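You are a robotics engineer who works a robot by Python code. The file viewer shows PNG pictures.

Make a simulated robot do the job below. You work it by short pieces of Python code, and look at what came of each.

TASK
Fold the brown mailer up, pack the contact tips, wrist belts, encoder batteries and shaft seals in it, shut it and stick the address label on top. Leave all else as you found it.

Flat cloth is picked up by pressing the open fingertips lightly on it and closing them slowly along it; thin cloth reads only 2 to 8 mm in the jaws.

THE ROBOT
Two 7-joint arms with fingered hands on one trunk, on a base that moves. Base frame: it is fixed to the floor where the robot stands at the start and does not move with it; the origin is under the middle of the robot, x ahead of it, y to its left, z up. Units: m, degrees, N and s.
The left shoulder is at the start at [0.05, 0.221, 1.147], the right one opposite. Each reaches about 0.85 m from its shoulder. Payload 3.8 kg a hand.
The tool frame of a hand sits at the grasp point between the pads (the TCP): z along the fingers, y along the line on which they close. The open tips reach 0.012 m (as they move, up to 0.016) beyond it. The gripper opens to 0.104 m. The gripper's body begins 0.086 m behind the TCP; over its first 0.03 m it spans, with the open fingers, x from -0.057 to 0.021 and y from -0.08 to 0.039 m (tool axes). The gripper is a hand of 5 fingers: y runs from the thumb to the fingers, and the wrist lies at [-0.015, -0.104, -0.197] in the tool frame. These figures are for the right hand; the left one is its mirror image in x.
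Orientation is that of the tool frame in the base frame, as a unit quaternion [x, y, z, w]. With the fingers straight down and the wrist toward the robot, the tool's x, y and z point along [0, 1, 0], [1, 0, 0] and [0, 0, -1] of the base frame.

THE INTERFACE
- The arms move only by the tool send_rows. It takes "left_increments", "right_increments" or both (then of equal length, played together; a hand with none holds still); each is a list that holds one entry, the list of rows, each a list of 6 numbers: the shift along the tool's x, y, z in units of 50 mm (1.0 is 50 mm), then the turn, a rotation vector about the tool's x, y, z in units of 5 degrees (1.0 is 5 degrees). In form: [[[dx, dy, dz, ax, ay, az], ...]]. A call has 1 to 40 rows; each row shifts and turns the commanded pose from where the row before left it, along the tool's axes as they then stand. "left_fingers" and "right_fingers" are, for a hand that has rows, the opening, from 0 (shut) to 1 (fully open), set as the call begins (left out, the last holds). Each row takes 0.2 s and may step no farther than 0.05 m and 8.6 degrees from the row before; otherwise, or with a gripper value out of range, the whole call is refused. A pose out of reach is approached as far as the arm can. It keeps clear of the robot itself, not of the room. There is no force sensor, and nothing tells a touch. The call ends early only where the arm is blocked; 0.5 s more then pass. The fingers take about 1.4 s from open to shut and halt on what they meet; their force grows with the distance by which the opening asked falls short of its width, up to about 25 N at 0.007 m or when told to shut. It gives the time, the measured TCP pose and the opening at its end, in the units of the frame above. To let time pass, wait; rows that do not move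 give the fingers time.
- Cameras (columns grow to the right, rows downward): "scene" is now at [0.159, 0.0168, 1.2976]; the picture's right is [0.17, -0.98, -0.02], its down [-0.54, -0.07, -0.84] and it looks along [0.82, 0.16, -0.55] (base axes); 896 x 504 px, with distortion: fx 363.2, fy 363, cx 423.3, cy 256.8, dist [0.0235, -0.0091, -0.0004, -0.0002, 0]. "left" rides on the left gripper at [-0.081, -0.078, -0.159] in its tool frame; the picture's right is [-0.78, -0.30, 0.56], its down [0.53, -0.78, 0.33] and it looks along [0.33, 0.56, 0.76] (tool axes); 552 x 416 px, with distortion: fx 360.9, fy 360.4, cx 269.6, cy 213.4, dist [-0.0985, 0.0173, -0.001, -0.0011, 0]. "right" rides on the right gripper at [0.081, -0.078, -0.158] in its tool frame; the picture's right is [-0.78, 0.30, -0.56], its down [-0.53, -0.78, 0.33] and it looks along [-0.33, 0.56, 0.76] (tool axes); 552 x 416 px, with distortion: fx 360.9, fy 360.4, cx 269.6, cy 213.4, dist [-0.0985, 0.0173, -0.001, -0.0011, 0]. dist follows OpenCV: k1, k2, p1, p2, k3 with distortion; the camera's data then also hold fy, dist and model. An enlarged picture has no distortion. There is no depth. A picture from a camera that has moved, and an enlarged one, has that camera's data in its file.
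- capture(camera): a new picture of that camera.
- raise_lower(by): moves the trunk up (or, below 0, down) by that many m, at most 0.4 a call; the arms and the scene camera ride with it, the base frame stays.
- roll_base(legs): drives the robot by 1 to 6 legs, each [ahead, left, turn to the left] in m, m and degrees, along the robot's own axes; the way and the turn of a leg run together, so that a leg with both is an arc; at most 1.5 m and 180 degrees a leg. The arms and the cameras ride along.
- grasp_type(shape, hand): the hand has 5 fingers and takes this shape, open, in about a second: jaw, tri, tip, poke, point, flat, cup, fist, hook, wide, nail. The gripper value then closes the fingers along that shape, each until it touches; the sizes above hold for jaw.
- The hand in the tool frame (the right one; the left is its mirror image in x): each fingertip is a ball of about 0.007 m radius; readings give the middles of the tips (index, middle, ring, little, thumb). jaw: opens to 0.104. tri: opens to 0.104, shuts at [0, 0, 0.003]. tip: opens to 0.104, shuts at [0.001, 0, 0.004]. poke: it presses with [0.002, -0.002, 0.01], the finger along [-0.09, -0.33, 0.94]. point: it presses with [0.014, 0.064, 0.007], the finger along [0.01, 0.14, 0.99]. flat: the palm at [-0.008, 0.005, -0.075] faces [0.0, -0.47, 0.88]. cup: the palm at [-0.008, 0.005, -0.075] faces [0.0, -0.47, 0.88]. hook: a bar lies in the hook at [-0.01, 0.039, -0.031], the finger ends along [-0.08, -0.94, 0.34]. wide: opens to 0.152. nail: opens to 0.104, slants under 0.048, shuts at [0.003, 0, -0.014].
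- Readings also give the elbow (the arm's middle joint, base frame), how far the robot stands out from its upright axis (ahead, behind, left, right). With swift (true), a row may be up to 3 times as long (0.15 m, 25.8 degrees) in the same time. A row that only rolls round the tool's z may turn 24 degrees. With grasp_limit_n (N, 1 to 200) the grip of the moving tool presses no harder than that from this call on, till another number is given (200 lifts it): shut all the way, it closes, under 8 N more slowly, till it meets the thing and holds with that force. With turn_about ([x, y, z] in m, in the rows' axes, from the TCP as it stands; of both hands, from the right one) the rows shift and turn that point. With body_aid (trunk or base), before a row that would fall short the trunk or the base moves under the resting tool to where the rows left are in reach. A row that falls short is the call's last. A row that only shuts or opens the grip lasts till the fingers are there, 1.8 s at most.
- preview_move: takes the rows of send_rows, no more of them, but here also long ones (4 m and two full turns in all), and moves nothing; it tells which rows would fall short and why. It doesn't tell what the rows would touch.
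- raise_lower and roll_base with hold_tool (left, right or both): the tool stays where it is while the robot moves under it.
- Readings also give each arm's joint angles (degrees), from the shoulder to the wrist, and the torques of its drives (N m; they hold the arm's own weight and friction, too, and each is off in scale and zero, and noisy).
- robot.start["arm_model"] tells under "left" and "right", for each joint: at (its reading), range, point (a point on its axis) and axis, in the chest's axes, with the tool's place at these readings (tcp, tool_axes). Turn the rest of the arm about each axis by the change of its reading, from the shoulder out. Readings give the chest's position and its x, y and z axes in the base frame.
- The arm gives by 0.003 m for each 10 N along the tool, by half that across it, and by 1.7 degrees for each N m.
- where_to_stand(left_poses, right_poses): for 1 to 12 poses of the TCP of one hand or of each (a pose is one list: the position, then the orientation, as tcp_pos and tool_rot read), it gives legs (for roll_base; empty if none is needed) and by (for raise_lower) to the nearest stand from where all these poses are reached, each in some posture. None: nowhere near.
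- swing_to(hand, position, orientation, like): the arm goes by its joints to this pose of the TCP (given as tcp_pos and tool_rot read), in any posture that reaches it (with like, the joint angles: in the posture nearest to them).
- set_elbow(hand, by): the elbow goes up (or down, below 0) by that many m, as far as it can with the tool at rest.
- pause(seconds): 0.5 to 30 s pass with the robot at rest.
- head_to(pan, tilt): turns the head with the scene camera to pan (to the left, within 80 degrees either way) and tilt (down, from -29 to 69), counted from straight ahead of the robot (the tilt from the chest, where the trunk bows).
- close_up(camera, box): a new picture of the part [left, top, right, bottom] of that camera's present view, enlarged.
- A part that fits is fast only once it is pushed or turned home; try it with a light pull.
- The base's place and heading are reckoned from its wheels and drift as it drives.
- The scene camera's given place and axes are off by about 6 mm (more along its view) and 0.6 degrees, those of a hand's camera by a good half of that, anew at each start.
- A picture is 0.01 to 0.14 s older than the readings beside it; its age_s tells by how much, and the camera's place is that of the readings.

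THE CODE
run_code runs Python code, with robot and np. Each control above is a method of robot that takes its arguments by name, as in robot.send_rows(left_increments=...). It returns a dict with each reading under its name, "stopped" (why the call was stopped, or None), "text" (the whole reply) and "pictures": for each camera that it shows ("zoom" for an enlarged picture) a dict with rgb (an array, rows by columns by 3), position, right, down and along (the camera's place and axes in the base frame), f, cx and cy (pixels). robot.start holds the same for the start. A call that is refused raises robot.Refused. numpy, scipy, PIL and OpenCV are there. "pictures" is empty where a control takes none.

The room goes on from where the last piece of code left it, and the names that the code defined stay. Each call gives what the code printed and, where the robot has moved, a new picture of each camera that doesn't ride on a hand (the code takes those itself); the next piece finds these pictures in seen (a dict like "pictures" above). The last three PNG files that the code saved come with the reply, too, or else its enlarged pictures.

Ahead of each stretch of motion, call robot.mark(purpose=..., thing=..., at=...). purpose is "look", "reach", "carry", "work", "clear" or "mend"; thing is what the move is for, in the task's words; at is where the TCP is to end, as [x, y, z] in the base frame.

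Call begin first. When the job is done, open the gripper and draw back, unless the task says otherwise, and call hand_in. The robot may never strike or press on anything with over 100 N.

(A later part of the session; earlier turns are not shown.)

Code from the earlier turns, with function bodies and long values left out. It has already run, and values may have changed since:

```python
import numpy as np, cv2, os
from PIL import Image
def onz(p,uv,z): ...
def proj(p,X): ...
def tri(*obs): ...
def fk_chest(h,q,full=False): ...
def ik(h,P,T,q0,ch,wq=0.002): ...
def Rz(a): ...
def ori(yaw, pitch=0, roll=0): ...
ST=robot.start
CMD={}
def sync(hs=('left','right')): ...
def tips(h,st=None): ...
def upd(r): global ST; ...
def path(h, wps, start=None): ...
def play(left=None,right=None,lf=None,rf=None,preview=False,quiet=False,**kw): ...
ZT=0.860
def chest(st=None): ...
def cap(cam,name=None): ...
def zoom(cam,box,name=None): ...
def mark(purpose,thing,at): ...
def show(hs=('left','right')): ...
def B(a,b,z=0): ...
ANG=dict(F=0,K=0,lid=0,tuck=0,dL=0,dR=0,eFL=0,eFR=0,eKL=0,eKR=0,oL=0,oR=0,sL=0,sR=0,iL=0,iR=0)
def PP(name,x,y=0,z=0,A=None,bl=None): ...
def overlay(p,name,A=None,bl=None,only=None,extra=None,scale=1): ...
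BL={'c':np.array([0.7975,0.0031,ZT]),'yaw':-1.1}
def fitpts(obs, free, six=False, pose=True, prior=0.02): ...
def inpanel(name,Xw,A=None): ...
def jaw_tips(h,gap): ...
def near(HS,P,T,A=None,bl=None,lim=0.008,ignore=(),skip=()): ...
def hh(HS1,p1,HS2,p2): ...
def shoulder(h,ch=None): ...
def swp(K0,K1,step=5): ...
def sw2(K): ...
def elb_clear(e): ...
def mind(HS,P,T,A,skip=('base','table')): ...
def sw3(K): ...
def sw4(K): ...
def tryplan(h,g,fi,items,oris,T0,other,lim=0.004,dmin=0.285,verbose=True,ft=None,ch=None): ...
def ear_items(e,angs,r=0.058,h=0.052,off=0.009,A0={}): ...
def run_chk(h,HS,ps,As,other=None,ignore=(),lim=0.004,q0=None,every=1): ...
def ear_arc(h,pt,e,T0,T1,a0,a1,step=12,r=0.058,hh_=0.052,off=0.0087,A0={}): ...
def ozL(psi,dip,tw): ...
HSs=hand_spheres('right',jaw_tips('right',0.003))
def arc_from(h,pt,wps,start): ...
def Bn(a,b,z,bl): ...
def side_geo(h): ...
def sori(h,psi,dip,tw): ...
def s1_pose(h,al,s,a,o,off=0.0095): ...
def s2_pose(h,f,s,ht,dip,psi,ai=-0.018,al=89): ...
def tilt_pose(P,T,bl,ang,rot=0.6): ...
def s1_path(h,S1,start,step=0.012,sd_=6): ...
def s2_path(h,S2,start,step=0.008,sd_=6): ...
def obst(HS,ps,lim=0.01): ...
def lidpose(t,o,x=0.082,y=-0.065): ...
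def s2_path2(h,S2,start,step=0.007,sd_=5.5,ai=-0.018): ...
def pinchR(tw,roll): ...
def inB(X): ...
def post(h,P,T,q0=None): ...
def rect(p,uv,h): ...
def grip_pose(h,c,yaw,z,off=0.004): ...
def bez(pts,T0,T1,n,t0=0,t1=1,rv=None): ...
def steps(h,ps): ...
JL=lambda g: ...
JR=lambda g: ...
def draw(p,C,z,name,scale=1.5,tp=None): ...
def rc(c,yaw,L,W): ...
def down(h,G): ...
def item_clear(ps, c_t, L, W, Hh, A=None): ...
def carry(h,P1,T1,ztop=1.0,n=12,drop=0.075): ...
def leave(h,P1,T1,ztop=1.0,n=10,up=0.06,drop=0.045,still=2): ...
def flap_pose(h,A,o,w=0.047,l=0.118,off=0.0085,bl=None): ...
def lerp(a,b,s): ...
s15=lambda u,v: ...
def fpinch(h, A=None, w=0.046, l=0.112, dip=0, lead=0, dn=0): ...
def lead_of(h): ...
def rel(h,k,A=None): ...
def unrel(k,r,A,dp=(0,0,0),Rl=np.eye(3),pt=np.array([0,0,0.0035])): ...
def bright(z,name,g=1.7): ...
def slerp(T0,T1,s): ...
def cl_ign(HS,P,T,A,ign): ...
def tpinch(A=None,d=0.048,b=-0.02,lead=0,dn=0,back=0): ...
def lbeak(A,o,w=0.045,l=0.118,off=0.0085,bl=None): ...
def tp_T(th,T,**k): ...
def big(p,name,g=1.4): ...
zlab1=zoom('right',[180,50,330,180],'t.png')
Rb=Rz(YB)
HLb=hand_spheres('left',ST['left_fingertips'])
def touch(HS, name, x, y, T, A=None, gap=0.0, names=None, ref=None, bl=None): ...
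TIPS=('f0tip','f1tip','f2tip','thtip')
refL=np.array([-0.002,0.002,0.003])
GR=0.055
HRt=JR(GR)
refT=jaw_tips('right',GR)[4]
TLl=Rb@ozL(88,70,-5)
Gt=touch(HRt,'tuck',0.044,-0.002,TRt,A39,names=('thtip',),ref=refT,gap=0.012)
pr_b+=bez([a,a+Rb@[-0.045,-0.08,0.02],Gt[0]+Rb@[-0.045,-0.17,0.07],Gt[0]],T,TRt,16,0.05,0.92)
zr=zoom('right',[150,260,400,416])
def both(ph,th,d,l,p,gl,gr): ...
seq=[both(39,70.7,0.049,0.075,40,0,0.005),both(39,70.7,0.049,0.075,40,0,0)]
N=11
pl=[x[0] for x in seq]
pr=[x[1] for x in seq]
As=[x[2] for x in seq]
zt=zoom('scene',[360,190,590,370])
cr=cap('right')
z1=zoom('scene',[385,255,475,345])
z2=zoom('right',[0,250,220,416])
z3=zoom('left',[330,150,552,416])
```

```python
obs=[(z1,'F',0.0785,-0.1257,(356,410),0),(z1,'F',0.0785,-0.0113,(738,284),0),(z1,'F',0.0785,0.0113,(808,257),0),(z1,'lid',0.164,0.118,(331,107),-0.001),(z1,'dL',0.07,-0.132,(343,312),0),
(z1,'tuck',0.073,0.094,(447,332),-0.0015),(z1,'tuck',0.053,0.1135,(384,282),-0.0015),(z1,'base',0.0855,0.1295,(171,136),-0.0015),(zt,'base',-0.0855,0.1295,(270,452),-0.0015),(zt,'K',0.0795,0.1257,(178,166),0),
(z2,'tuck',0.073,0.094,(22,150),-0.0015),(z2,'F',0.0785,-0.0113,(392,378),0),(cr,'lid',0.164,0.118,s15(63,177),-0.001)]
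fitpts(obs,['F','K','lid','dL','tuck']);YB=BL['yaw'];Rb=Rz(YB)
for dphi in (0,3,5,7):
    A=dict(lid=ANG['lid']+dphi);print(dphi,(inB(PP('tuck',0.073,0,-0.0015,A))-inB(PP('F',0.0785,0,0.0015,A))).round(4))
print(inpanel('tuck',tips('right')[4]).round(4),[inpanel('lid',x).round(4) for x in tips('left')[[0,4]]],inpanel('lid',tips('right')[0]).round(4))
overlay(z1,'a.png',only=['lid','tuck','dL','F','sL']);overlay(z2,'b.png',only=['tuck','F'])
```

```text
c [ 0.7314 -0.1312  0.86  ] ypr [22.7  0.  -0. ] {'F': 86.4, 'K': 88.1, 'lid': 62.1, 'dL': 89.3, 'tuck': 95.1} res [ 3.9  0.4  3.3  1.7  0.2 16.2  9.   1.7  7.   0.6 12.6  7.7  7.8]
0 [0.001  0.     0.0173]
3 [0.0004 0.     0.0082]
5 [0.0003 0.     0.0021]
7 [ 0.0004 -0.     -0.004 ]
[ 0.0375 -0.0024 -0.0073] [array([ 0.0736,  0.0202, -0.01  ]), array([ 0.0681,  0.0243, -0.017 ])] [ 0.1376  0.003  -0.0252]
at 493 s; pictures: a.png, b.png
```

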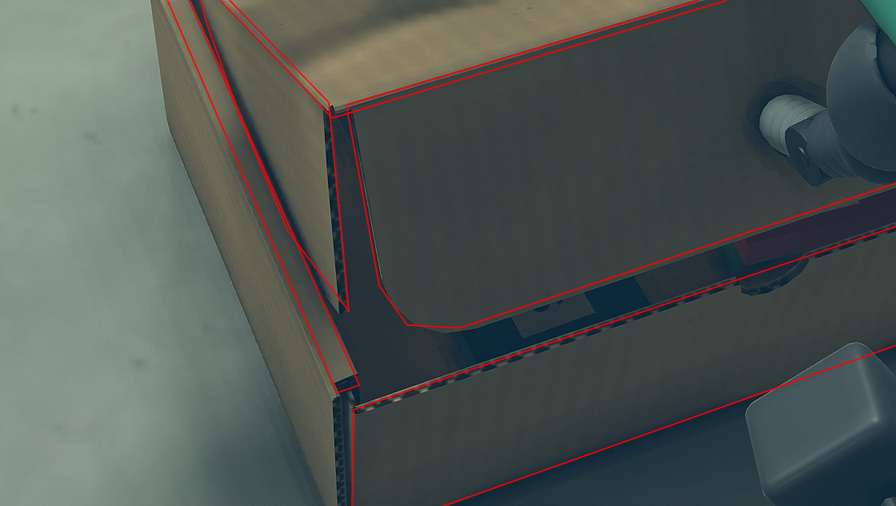

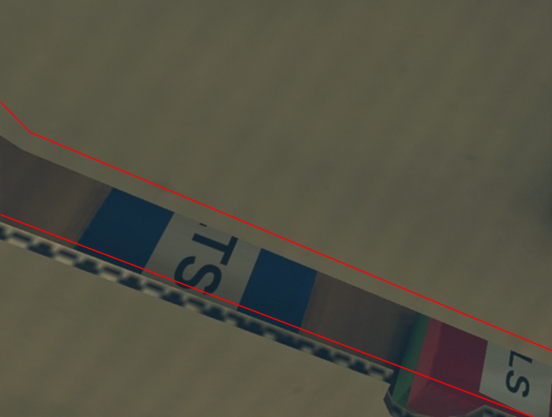

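```python
A1=dict(ANG);PL0,TL0=CMD['left'];PR0,TR0=CMD['right']
tLa=np.array(ST['left_fingertips'][0]);tTh=np.array(ST['right_fingertips'][4])
xL=inpanel('lid',PL0+TL0@tLa);xT=inpanel('tuck',PR0+TR0@tTh)
def both2(dph,dth,dl=0,dd=0):
    A=dict(lid=A1['lid']+dph,tuck=A1['tuck']+dth)
    return (PP('lid',xL[0]+dl,xL[1],xL[2],A)-TL0@tLa,TL0),(PP('tuck',xT[0]+dd,xT[1],xT[2],A)-TR0@tTh,TR0),A
seq=[both2(0.3,3),both2(1,6),both2(2,8,-0.001,-0.001)]
play(left=[x[0] for x in seq],right=[x[1] for x in seq]);ANG.update(seq[-1][2])
z1=zoom('scene',[385,255,475,345]);overlay(z1,'a.png',only=['lid','tuck','dL','F','sL'])
z2=zoom('right',[0,250,220,416]);overlay(z2,'b.png',only=['tuck','F']);bright(z1,'c.png',1.6)
print(np.round(ST['right_fingertips'][4],4))
```

```text
left [ 0.7544 -0.0924  0.9861] err mm [-0.5 -1.3  0.4] 0.3deg gap 0.0001 q [  83   34 -100   85  -57   23  132] elb [0.49 0.3  1.23]
right [ 0.6889 -0.1522  1.0052] err mm [-0.8 -3.  -1.7] 0.4deg gap 0.0554 q [ 22  56 -50 129 -12 -40  66] elb [ 0.32 -0.51  1.11]
[ 0.0001 -0.0361  0.0035]
at 494 s; pictures: scene, a.png, b.png, c.png
```

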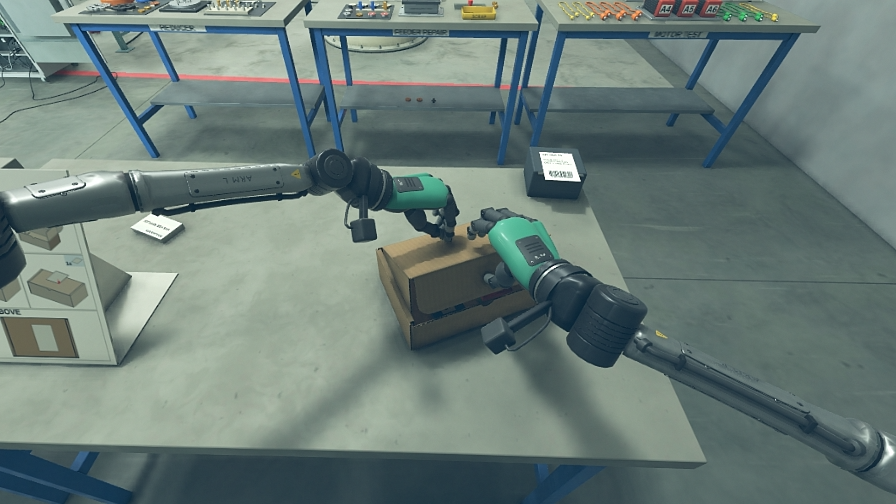

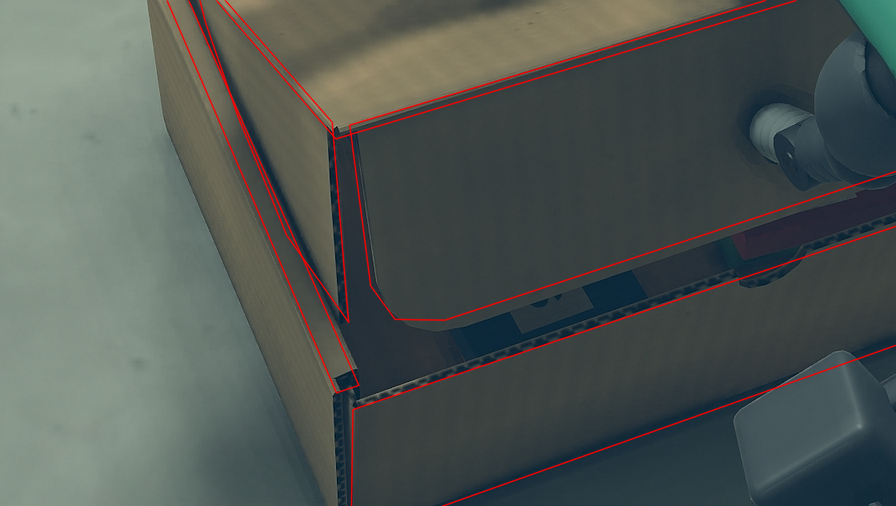

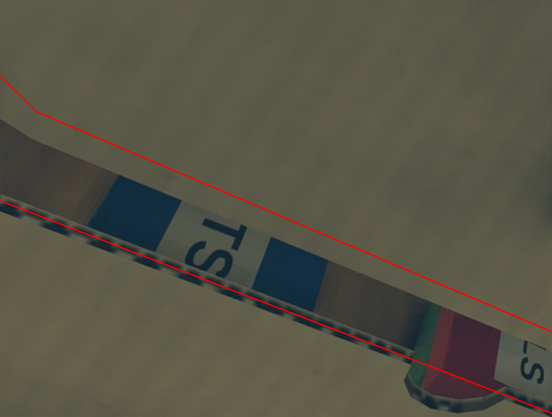

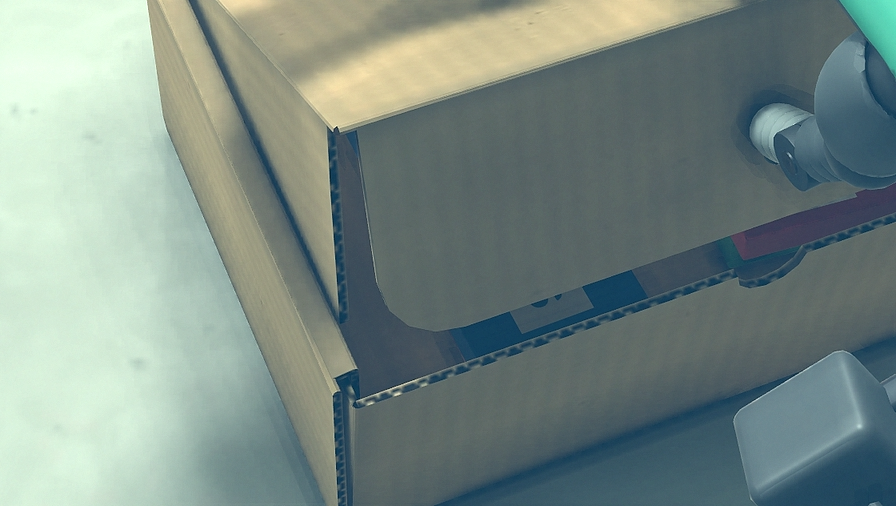

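```python
seq=[both2(4,8.5,-0.001,-0.001),both2(6,8.5,-0.001,-0.001),both2(8.5,8,-0.001,-0.001),both2(11,7,-0.001,-0.001)]
print(near(HRt,*seq[-1][1],dict(lid=A1['lid']+11.5,tuck=100),lim=0.012))
play(left=[x[0] for x in seq],right=[x[1] for x in seq]);ANG.update(lid=A1['lid']+11.5,tuck=100)
z1=zoom('scene',[360,200,590,370]);bright(z1,'a.png',1.4)
z2=zoom('right',[0,200,290,416]);bright(z2,'b.png',1.6)
```

```text
{'thtip-tuck': -6}
left [ 0.7494 -0.0946  0.9767] err mm [-0.2 -1.2  0.6] 0.2deg gap 0.0001 q [  82   34 -101   85  -58   21  132] elb [0.49 0.3  1.23]
right [ 0.6855 -0.1529  0.9814] err mm [ 0.6 -1.7 -0.1] 0.5deg gap 0.0545 q [ 17  54 -49 126 -17 -37  68] elb [ 0.3 -0.5  1.1]
at 495 s; pictures: scene, a.png, b.png
```

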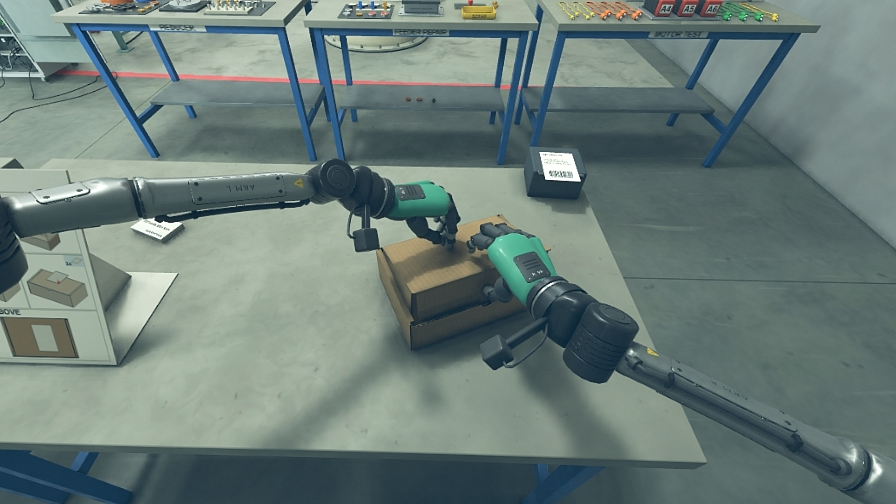

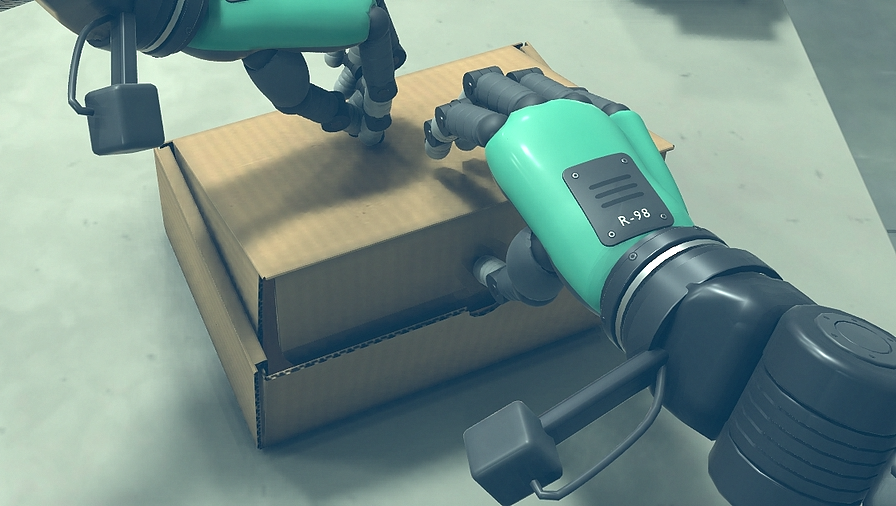

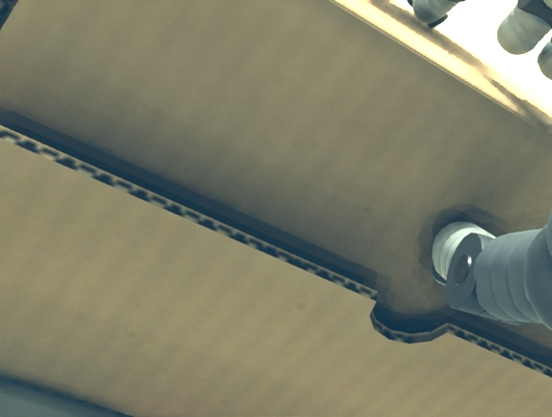

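```python
BL['c']=BL['c']+Rb@[0.002,0,0];ANG.update(K=88)
print([inpanel('lid',x).round(4) for x in tips('right')],[inpanel('lid',x).round(4) for x in tips('left')[[0,4]]])
FT=('f0tip','f1tip','f2tip');refF=jaw_tips('right',GR)[1];L0=ANG['lid']
pr=[];As=[]
for p,g in ((32,0.012),(26,0.007),(20,0.003),(16,0.0)):
    A=dict(lid=L0,tuck=96);As.append(A);pr.append(touch(HRt,'lid',0.138,-0.012,Rb@ori(0,p),A,names=FT,ref=refF,gap=g))
Lend=91+90-ANG['K']
for s in np.linspace(0,1,9)[1:]:
    A=dict(lid=L0+(Lend-L0)*(s*0.75+0.25*np.sin(s*np.pi/2)),tuck=96-7*s);As.append(A);pr.append(touch(HRt,'lid',0.138,-0.012,Rb@ori(0,16-4*s),A,names=FT,ref=refF,gap=-0.001*s))
PL0,TL0=CMD['left'];pl=[CMD['left']]*5+path('left',[(PL0+Rb@[0.005,0.02,0.025],TL0,0.008)])
print(steps('right',pr));run_chk('right',HRt,pr,As,ignore=FT,lim=0.006,other=(HLb,CMD['left']))
```

```text
[array([ 0.122 ,  0.0033, -0.0192]), array([ 0.1224, -0.0138, -0.0199]), array([ 0.126 , -0.0306, -0.0219]), array([ 0.135 , -0.045 , -0.0313]), array([ 0.1637, -0.0019,  0.0375])] [array([ 0.0736,  0.0214, -0.0097]), array([ 0.0669,  0.0255, -0.0155])]
(np.float64(0.018), np.float64(6.0))
11 [ 0.654 -0.164  0.943] [ 32.  55. -57. 126.  20. -55.  48.] e 0.000 elb [ 0.35 -0.51  1.12] {} ('f0', 'f0', 49)
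at 495 s; pictures: none, as the robot has not moved
```

```python
mark('work','brown mailer',pr[-1][0])
play(left=pl,right=pr);ANG.update(lid=Lend,tuck=89)
print(tips('right').round(4))
z1=zoom('scene',[360,200,590,370]);bright(z1,'a.png',1.3);overlay(z1,'c.png',only=['lid','F','sL','sR'])
cl=cap('left');big(cl,'b.png',1.1)
```

```text
left [ 0.7448 -0.074   1.0016] err mm [-1.6 -1.   0.5] 0.2deg gap 0.0001 q [  86   38 -101   90  -58   23  134] elb [0.49 0.32 1.24]
right [ 0.656  -0.1647  0.9439] err mm [ 1.6 -0.2  0.7] 0.3deg gap 0.0539 q [ 34  56 -58 126  20 -55  49] elb [ 0.35 -0.51  1.12]
[[ 0.6857 -0.1464  0.9472]
 [ 0.6918 -0.1615  0.9464]
 [ 0.6978 -0.1775  0.951 ]
 [ 0.7034 -0.1908  0.964 ]
 [ 0.6246 -0.1767  0.934 ]]
at 499 s; pictures: scene, a.png, c.png, b.png
```

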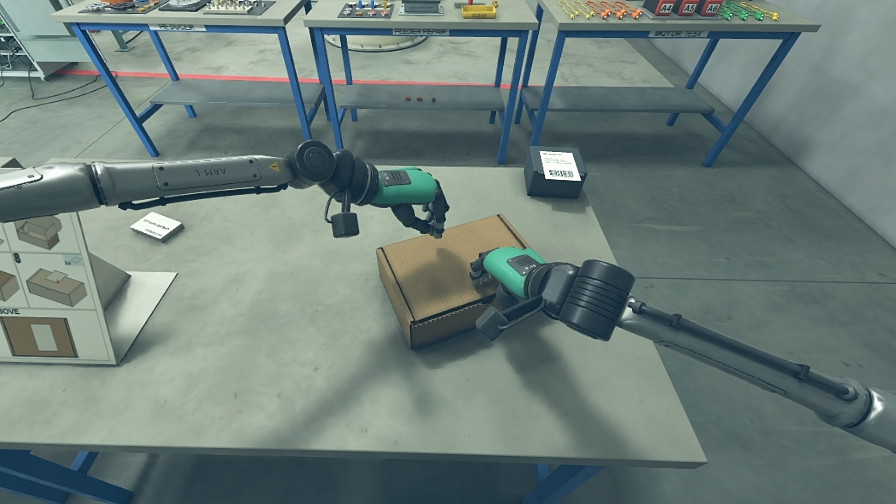

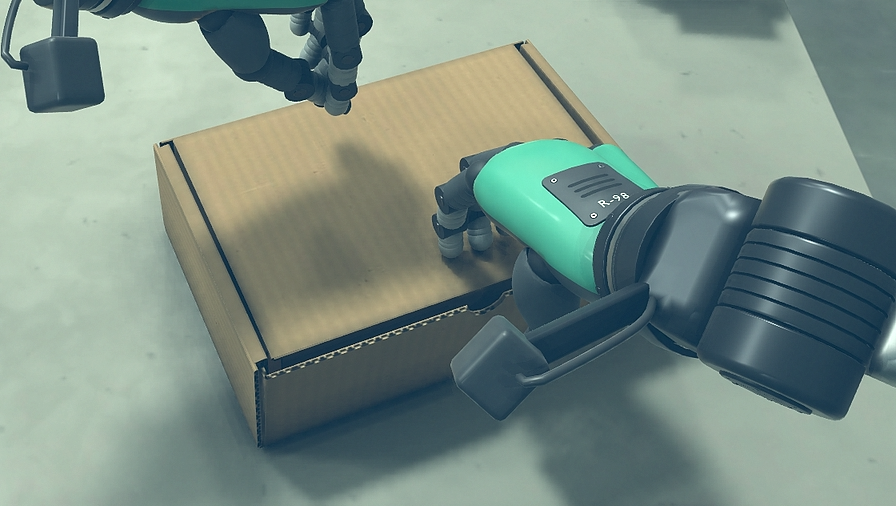

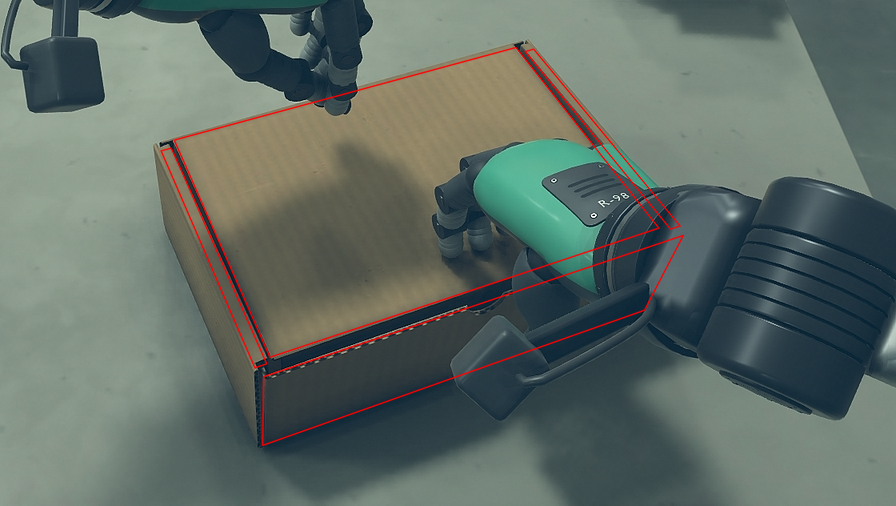

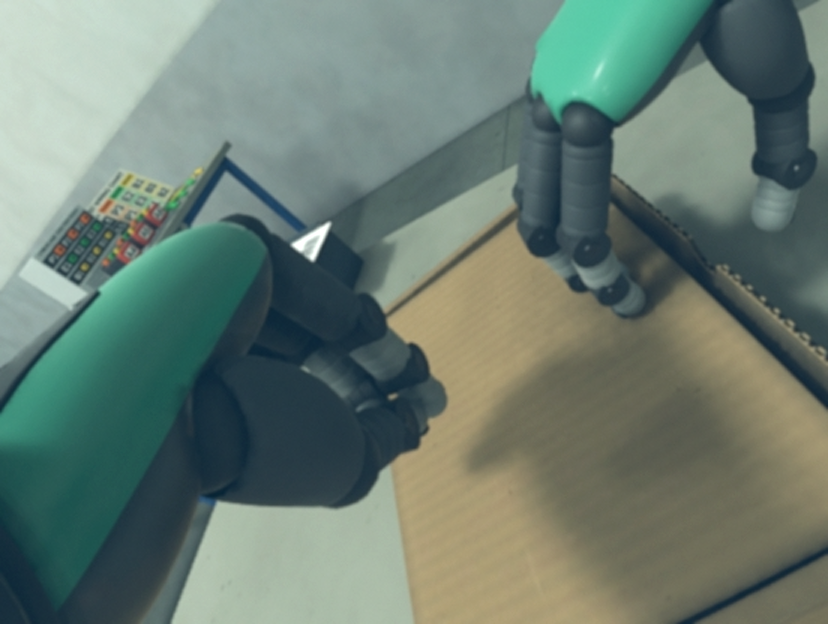

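```python
zlab2=zoom('scene',[505,135,615,205]);Image.fromarray((zlab2['rgb']*0.9).astype(np.uint8)).save('a.png');Image.fromarray(zlab1['rgb']).save('b.png')
zlab3=zoom('left',[180,130,260,190],'c.png')
```

```text
at 499 s; pictures: a.png, b.png, c.png
```

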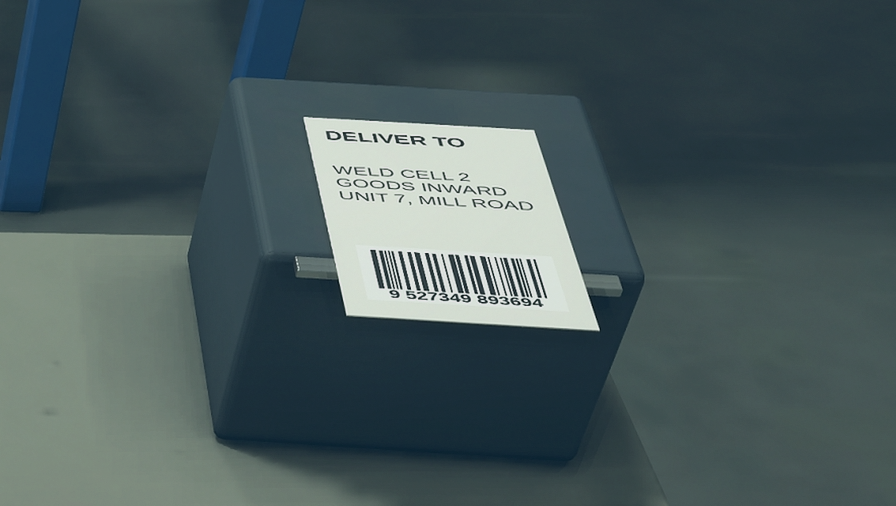

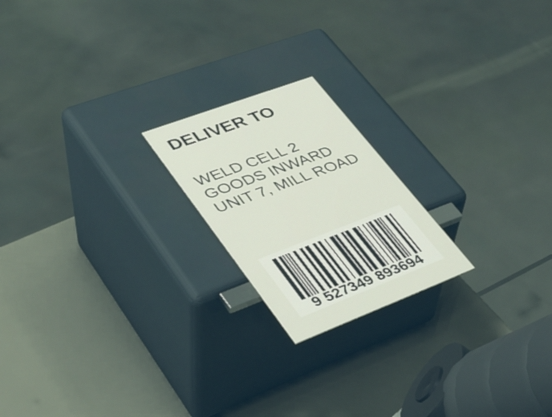

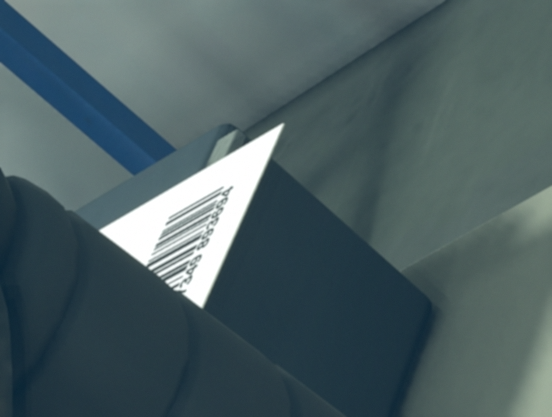

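```python
S=[(304,117),(534,130),(599,330),(346,315)];Rr=[(142,132),(312,76),(475,268),(296,343)]
for i in range(4):
    o=[(zlab2,S[i]),(zlab1,Rr[i])]
    print(i,tri(*o))
print('NR3',tri((zlab2,S[2]),(zlab1,Rr[2]),(zlab3,(283,124))),tri((zlab1,Rr[2]),(zlab3,(283,124))))
print('NL3',tri((zlab2,S[3]),(zlab1,Rr[3]),(zlab3,(203,307))))
print('bar',tri((zlab2,(295,262)),(zlab1,(221,294))),tri((zlab2,(621,281)),(zlab1,(461,214)),(zlab3,(240,131))))
print('foot',onz(zlab2,[(217,438),(573,460)],ZT),onz(zlab1,[(191,415)],ZT),onz(zlab3,[(432,302)],ZT))
for z in (0.925,0.93,0.935):
    print(z);rect(zlab2,S,z-ZT);rect(zlab1,Rr,z-ZT)
```

```text
0 (array([ 1.10791987, -0.33803599,  0.93468041]), [0.0004, 0.0004])
1 (array([ 1.10052227, -0.41354653,  0.93570082]), [0.0002, 0.0002])
2 (array([ 0.98471913, -0.4030502 ,  0.93714225]), [0.0002, 0.0002])
3 (array([ 0.99169775, -0.32761007,  0.93617711]), [0.0004, 0.0004])
NR3 (array([ 0.98661492, -0.4048624 ,  0.93424343]), [0.0014, 0.0003, 0.0013]) (array([ 0.98737512, -0.40648402,  0.93245727]), [0.0, 0.0])
NL3 (array([ 0.9818967 , -0.32666484,  0.94201752]), [0.0024, 0.0064, 0.0085])
bar (array([ 1.02648117, -0.3199508 ,  0.93178829]), [0.0003, 0.0003]) (array([ 1.01081526, -0.41868225,  0.93368167]), [0.0031, 0.0002, 0.0029])
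foot [[ 1.02918663 -0.31148759  0.86      ]
 [ 1.0205312  -0.42921842  0.86      ]] [ 1.03079204 -0.30957089  0.86      ] [ 1.01537288 -0.42688092  0.86      ]
0.925
ctr [ 1.0634 -0.378   0.925 ] sides [0.0777, 0.1167, 0.078, 0.1169] ang [-94.4, 175.3, 85.8, -4.8]
ctr [ 1.0546 -0.3777  0.925 ] sides [0.0793, 0.1194, 0.0795, 0.1193] ang [-94.7, 175.3, 85.2, -4.8]
0.93
ctr [ 1.0556 -0.3748  0.93  ] sides [0.0769, 0.1155, 0.0772, 0.1157] ang [-94.4, 175.3, 85.8, -4.8]
ctr [ 1.0506 -0.3743  0.93  ] sides [0.0781, 0.1175, 0.0782, 0.1174] ang [-94.7, 175.3, 85.2, -4.8]
0.935
ctr [ 1.0478 -0.3715  0.935 ] sides [0.0761, 0.1143, 0.0764, 0.1145] ang [-94.4, 175.3, 85.8, -4.8]
ctr [ 1.0467 -0.3709  0.935 ] sides [0.0768, 0.1156, 0.0769, 0.1155] ang [-94.7, 175.3, 85.2, -4.8]
at 499 s; pictures: none, as the robot has not moved
```

```python
P,T=CMD['right']
play(right=[(P+[0,0,-0.0012],T),(P+[0,0,-0.0028],T)]);print(tips('right')[:2,2].round(4))
P,T=CMD['right'];TLab=ori(5,55)
Pm=np.array([0.86,-0.365,1.03])
pr=path('right',[(P+[0,0,0.008],T,0.008),(P+Rb@[-0.003,0,0.03],T,0.022)])
a=pr[-1][0];pr+=bez([a,a+[0,-0.03,0.06],Pm+[-0.08,0.02,0.02],Pm],T,TLab,10,0.1,1)
print(steps('right',pr));run_chk('right',HRt,pr,[None]*len(pr),lim=0.005,ignore=FT,other=(HLb,CMD['left']))
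mark('reach','address label',[1.003,-0.362,0.936])
play(right=pr,rf=0.042/0.104)
z1=zoom('scene',[360,200,590,370]);bright(z1,'a.png',1.2);cl=cap('left');big(cl,'b.png',1.1);cr=cap('right');big(cr,'c.png',1.1)
```

```text
right [ 0.6555 -0.1655  0.9421] err mm [ 1.2 -1.   1.7] 0.5deg gap 0.0548 q [ 33  56 -58 126  19 -54  50] elb [ 0.35 -0.51  1.12]
[0.9456 0.9466]
(np.float64(0.037), np.float64(5.2))
12 [ 0.86  -0.365  1.03 ] [ 15.  40. -17.  93. -36. -10.  77.] e 0.000 elb [ 0.32 -0.46  1.06] {} ('cam', 'f0', 184) 
right [ 0.8617 -0.3652  1.028 ] err mm [ 1.7 -0.2 -2. ] 0.5deg gap 0.0418 q [ 16  42 -19  92 -41 -11  85] elb [ 0.32 -0.47  1.06]
at 504 s; pictures: scene, a.png, b.png, c.png
```

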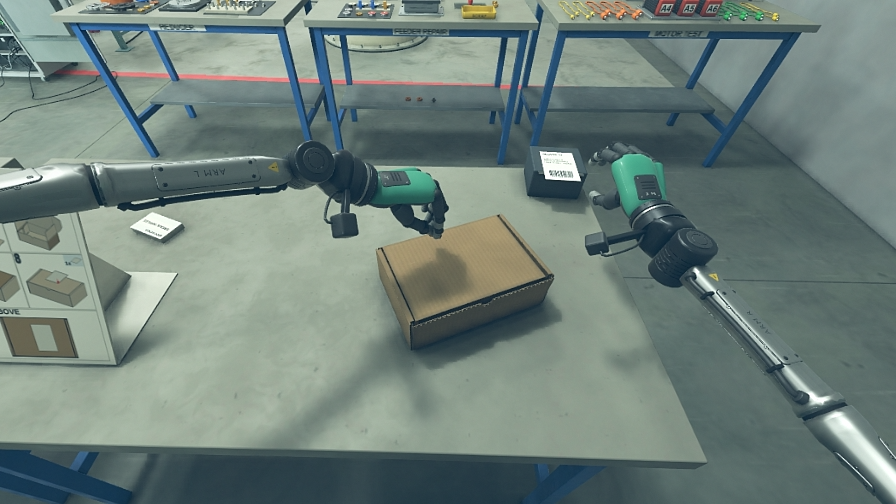

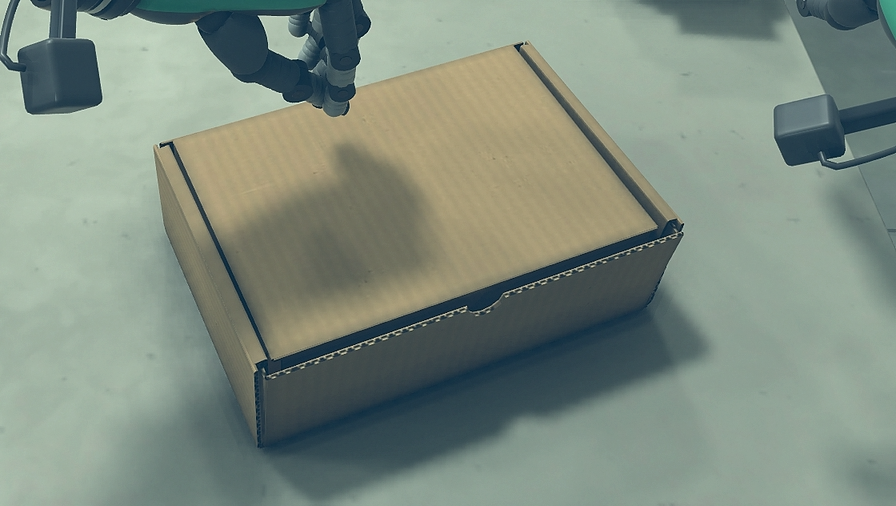

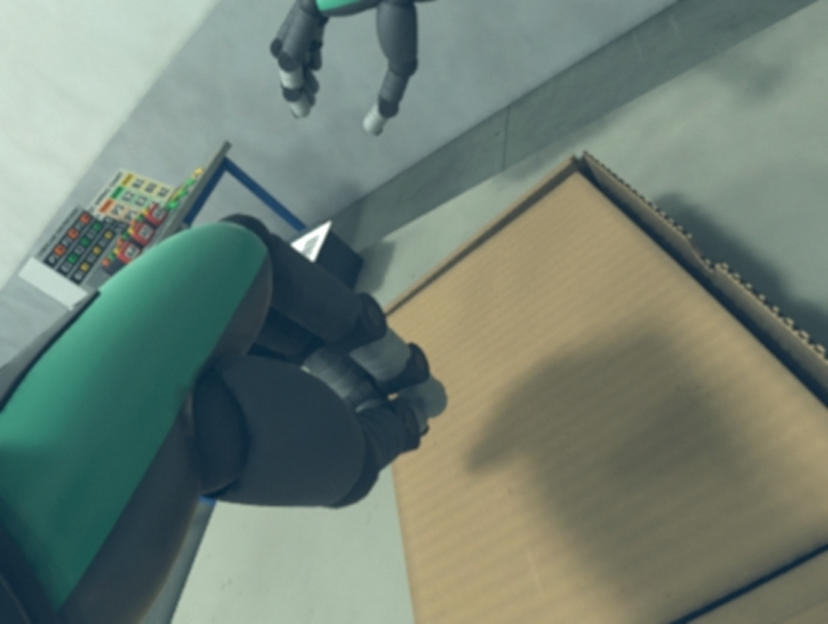

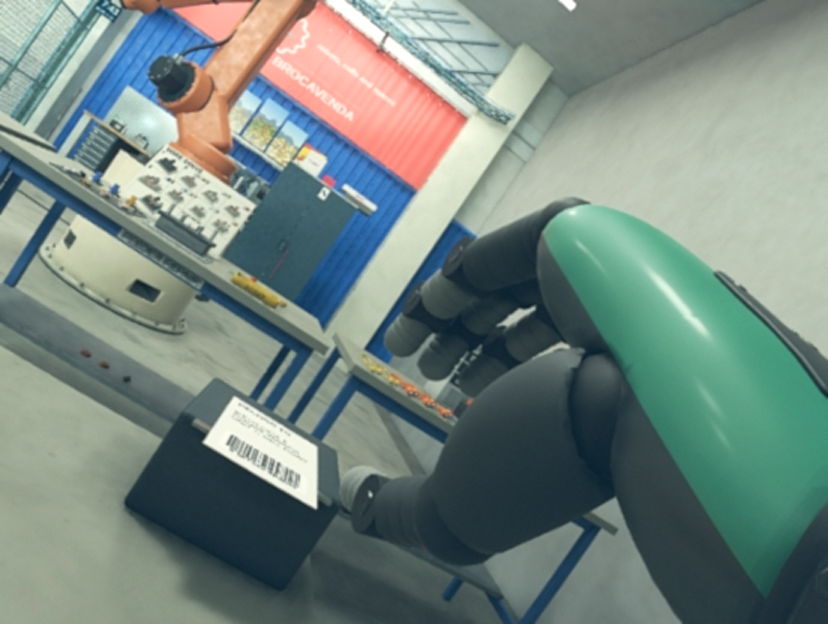

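```python
obs=[(z1,'F',0.0785,-0.1257,(266,377),0),(z1,'F',0.0785,0.1257,(683,234),0),(z1,'F',0.0785,-0.0113,(466,309),0),(z1,'F',0.0785,0.0113,(503,296),0),
(z1,'base',-0.0855,0.1295,(258,446),-0.0015),(z1,'base',-0.0855,-0.1295,(648,303),-0.0015),
(z1,'lid',0.164,0.118,(272,358),-0.0015),(z1,'lid',0.164,-0.118,(657,229),-0.0015),(z1,'lid',0,0.118,(173,141),-0.0015),(z1,'lid',0,-0.118,(515,44),-0.0015),
(cl,'lid',0.164,-0.118,s15(577,171),-0.0015),(cl,'F',0.0785,0.1257,s15(584,152),0)]
fitpts(obs,['F','K','lid']);YB=BL['yaw'];Rb=Rz(YB)
print('lid centre',PP('lid',0.082,0,-0.0015).round(4),'phi',ANG['lid']+ANG['K']-90)
zlab4=zoom('right',[110,245,240,345],'b.png')
zc=zoom('scene',[0,270,110,370],'a.png')
```

```text
c [ 0.7381 -0.1287  0.86  ] ypr [23.2  0.  -0. ] {'F': 83.9, 'K': 92.0, 'lid': 90.2} res [1.1 0.5 1.2 1.4 1.6 2.8 1.6 2.  2.3 0.2 0.9 0.8]
lid centre [ 0.7378 -0.1288  0.9398] phi 92.21117730006992
at 504 s; pictures: b.png, a.png
```

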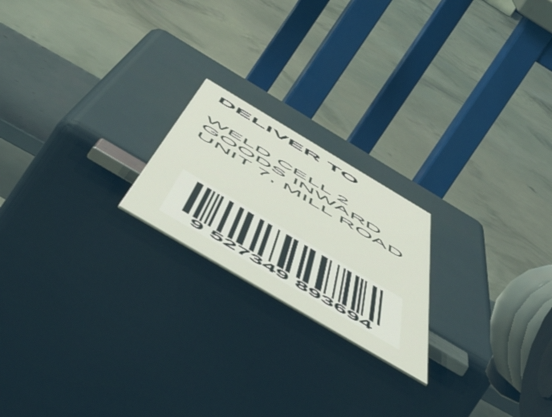

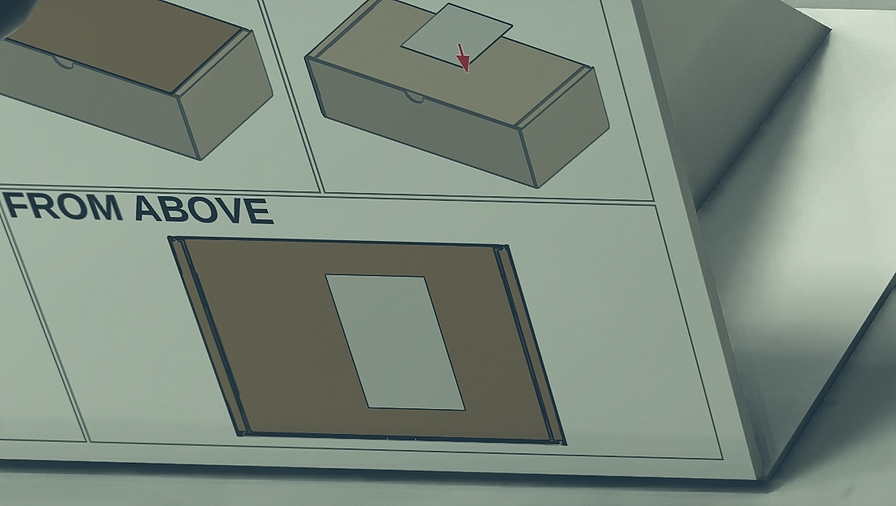

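```python
Hm=cv2.getPerspectiveTransform(np.float32([(168,236),(509,245),(567,445),(237,436)]),np.float32([(0.086,0.1295),(0.086,-0.1295),(-0.086,-0.1295),(-0.086,0.1295)]))
Lq=cv2.perspectiveTransform(np.float32([[(326,274),(425,277),(465,410),(369,407)]]),Hm)[0];print(Lq.round(4),Lq.mean(0).round(4))
print('notch',cv2.perspectiveTransform(np.float32([[(388,438),(416,439)]]),Hm)[0].round(4))
R4=[(205,79),(430,213),(427,382),(119,206)]
LC=[]
for i in range(4):
    t=tri((zlab2,S[i]),(zlab1,Rr[i]),(zlab4,R4[i]));LC.append(t[0]);print(i,t[0].round(4),t[1],tri((zlab1,Rr[i]),(zlab4,R4[i]))[0].round(4))
z=zoom('scene',[0,160,200,375],'a.png')
```

```text
[[ 0.0575  0.0177]
 [ 0.0571 -0.0578]
 [-0.0573 -0.0573]
 [-0.0569  0.0175]] [ 0.0001 -0.02  ]
notch [[-0.0841  0.0104]
 [-0.0843 -0.0116]]
0 [ 1.1064 -0.337   0.9357] [0.0008, 0.0003, 0.0007] [ 1.1066 -0.3367  0.9356]
1 [ 1.0999 -0.413   0.9361] [0.0004, 0.0001, 0.0003] [ 1.0999 -0.4128  0.9361]
2 [ 0.9851 -0.4032  0.9366] [0.0005, 0.0001, 0.0005] [ 0.985  -0.4031  0.9364]
3 [ 0.9917 -0.3274  0.9359] [0.0007, 0.0001, 0.0005] [ 0.9918 -0.3272  0.9357]
at 504 s; pictures: a.png
```

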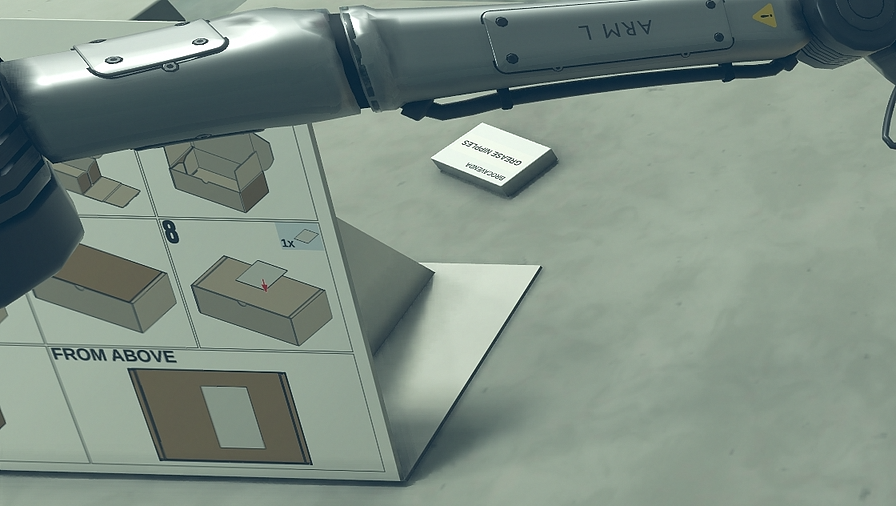

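```python
mark('reach','address label',[1.003,-0.362,0.937])
r=upd(robot.raise_lower(by=-0.085,hold_tool='both'));print(r['stopped'],r['text'][:200]);show()
print(shoulder('right').round(3),shoulder('left').round(3));sync()
```

```text
None clock: 505.6
left_tcp_pos: [0.8602, -0.1869, 1.0039]
left_tool_rot: [-0.204, 0.963, 0.167, -0.052]
left_finger_gap: 0.0001
left_shape: jaw
left_fingertips: [[-0.008, 0.0045, 0.0044], [0.0114, 0.0025, 
left [ 0.7438 -0.0746  1.0039] err mm [-2.6 -1.6  2.8] 0.3deg gap 0.0001 q [ 102   42 -104   99  -60   26  146] elb [0.49 0.34 1.21]
right [ 0.8617 -0.3644  1.0291] err mm [ 1.7  0.6 -0.9] 0.5deg gap 0.0418 q [ 27  59 -28 106 -22 -22  83] elb [ 0.34 -0.52  1.05]
[ 0.256 -0.281  1.188] [0.257 0.161 1.188]
at 506 s; pictures: scene
```

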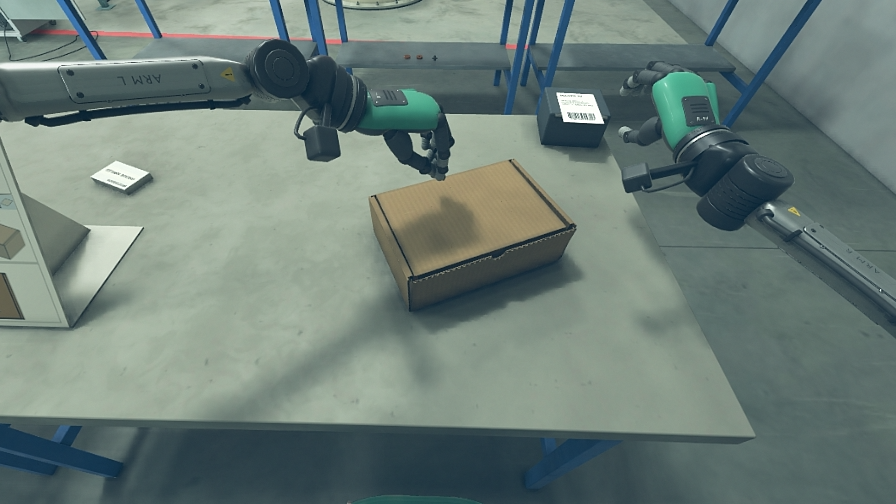

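```python
LC=np.array(LC);ul=Rz(-4.9)@[1,0,0];vl=Rz(-4.9)@[0,1,0];NE=(LC[2]+LC[3])/2;NE[2]=0.9358
TLab=ori(3,57)
Xp=NE+0.0165*ul+0.006*vl
GLab=(Xp-0.0035*TLab[:,2],TLab)
pre=GLab[0]-0.035*ul+[0,0,0.006]
P0,T0=CMD['right']
pr=bez([P0,P0+[0.05,-0.005,-0.01],pre+[-0.03,-0.005,0.025],pre],T0,TLab,6)
pr2=path('right',[(GLab[0],TLab,0.009)],start=pr[-1])
H42=JR(0.042)
print(steps('right',pr+pr2),obst(H42,pr+pr2,0.012),obst(HSs,[GLab],0.012))
q=run_chk('right',H42,pr+pr2,[None]*len(pr+pr2),lim=0.025)
def arm_low(h,q):
    c,C=chest();p,t,pts=fk_chest(h,q,True);pts=pts@C.T+c;return pts[3].round(3),pts[5].round(3)
print(arm_low('right',q))
for p,hz in ((65,0.045),(48,0.021)):
    T=Rz(YB+4.9)@ori(3,p);X=B(-0.04,-0.014,0.08+hz);qq=np.array(q)
    for s in np.linspace(0.2,1,5): qq,e,_,pt=ik('right',GLab[0]+(X-GLab[0])*s+[0,0,0.08*np.sin(np.pi*s)],slerp(TLab,T,s),qq,chest())
    print(p,qq.round(0),e,arm_low('right',qq),near(HSs,X,T,lim=0.012))
play(right=pr+pr2,preview=True);
```

```text
(np.float64(0.025), np.float64(0.5)) {} {}
4 [ 0.953 -0.36   0.958] [ 34.  31. -20.  74. -42.  -5.  78.] e 0.000 elb [ 0.4  -0.42  0.98] {'cam-eFR': 20, 'cam-oR': 17, 'cam-sR': 17, 'cam-iR': 21}  
5 [ 0.968 -0.358  0.944] [ 36.  23. -14.  68. -47.  -0.  73.] e 0.000 elb [ 0.42 -0.39  0.97] {'cam-lid': 18, 'cam-eFR': 12, 'cam-dR': 18, 'cam-oR': 7, 'cam-sR': 7, 'cam-iR': 12}  
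6 [ 0.976 -0.359  0.942] [ 38.  21. -12.  64. -48.   2.  72.] e 0.000 elb [ 0.43 -0.38  0.97] {'cam-lid': 20, 'cam-eFR': 16, 'cam-dR': 20, 'cam-oR': 10, 'cam-sR': 10, 'cam-iR': 15}  
7 [ 0.985 -0.359  0.941] [ 39.  19. -10.  60. -48.   4.  70.] e 0.000 elb [ 0.43 -0.37  0.97] {'cam-lid': 23, 'cam-eFR': 20, 'cam-dR': 23, 'cam-oR': 12, 'cam-sR': 12, 'cam-iR': 18}  
8 [ 0.994 -0.36   0.939] [ 42.  17.  -8.  57. -49.   6.  68.] e 0.000 elb [ 0.44 -0.36  0.98] {'cam-eFR': 24, 'cam-oR': 15, 'cam-sR': 15, 'cam-iR': 21}  
9 [ 1.002 -0.361  0.938] [ 44.  15.  -6.  52. -50.   8.  65.] e 0.000 elb [ 0.45 -0.35  0.98] {'cam-oR': 19, 'cam-sR': 19, 'cam-iR': 25}  
(array([ 0.455, -0.353,  0.984]), array([ 0.781, -0.388,  0.958]))
65 [ -7.  32. -14. 125. -38.   2.  66.] 3.2937107898792126e-06 (array([ 0.231, -0.431,  0.937]), array([ 0.524, -0.285,  0.974])) {}
48 [ 15.  59. -37. 129. -23. -21.  74.] 2.847002447371293e-06 (array([ 0.305, -0.523,  1.029]), array([ 0.529, -0.282,  1.015])) {'th-F': 11, 'thtip-lid': 6, 'thip-lid': 5}
every row is in reach
right fingertips at the last pose, as now bent (base frame): [[0.561, 0.07, 0.958], [0.559, 0.087, 0.958], [0.558, 0.104, 0.961], [0.567, 0.12, 0.97], [0.592, 0.08, 0.911]]
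at 506 s; pictures: scene
```

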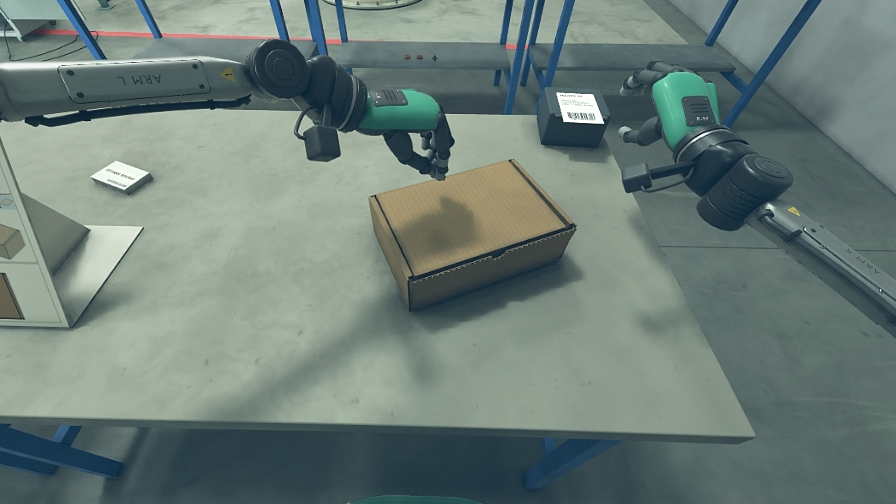

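```python
TLab=ori(7,54);GLab=(Xp-0.0035*TLab[:,2],TLab);pre=GLab[0]-0.026*ul+[0,0,0.006]
pr=bez([P0,P0+[0.05,-0.005,-0.01],pre+[-0.025,-0.005,0.03],pre],T0,TLab,7)
pr2=path('right',[(GLab[0],TLab,0.009)],start=pr[-1])
q=run_chk('right',H42,pr+pr2,[None]*len(pr+pr2),lim=0.02)
play(right=pr)
cr=cap('right');z=zoom('right',[130,150,400,352]);
def drawL(p,name,extra=None):
    im=p['rgb'].copy();uv=proj(p,np.c_[LC[:,:2],np.full(4,0.9358)]);cv2.polylines(im,[np.round(uv*8).astype(np.int32)],True,(255,0,255),1,cv2.LINE_AA,3)
    if extra is not None:
        for u in np.array(proj(p,extra)).reshape(-1,2): cv2.circle(im,tuple(int(round(v)) for v in u),3,(0,255,255),1)
    Image.fromarray(im).save(name)
drawL(z,'a.png',tips('right'));zs=zoom('scene',[520,60,680,200]);drawL(zs,'b.png',tips('right'))
zl=zoom('left',[170,100,300,200]);drawL(zl,'c.png',tips('right'))
print(tips('right').round(4))
```

```text
9 [ 1.003 -0.361  0.938] [ 48.  24. -21.  51. -37.   7.  69.] e 0.000 elb [ 0.46 -0.39  1.  ] {}  
right [ 0.9767 -0.3608  0.9437] err mm [ 0.1 -2.  -0.2] 0.2deg gap 0.0418 q [ 42  31 -26  64 -34   1  73] elb [ 0.43 -0.42  1.  ]
[[ 0.9956 -0.3523  0.9635]
 [ 0.998  -0.3697  0.9643]
 [ 0.9981 -0.3864  0.9668]
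 [ 0.9903 -0.4022  0.9767]
 [ 0.9617 -0.3625  0.9181]]
at 508 s; pictures: scene, a.png, b.png, c.png
```

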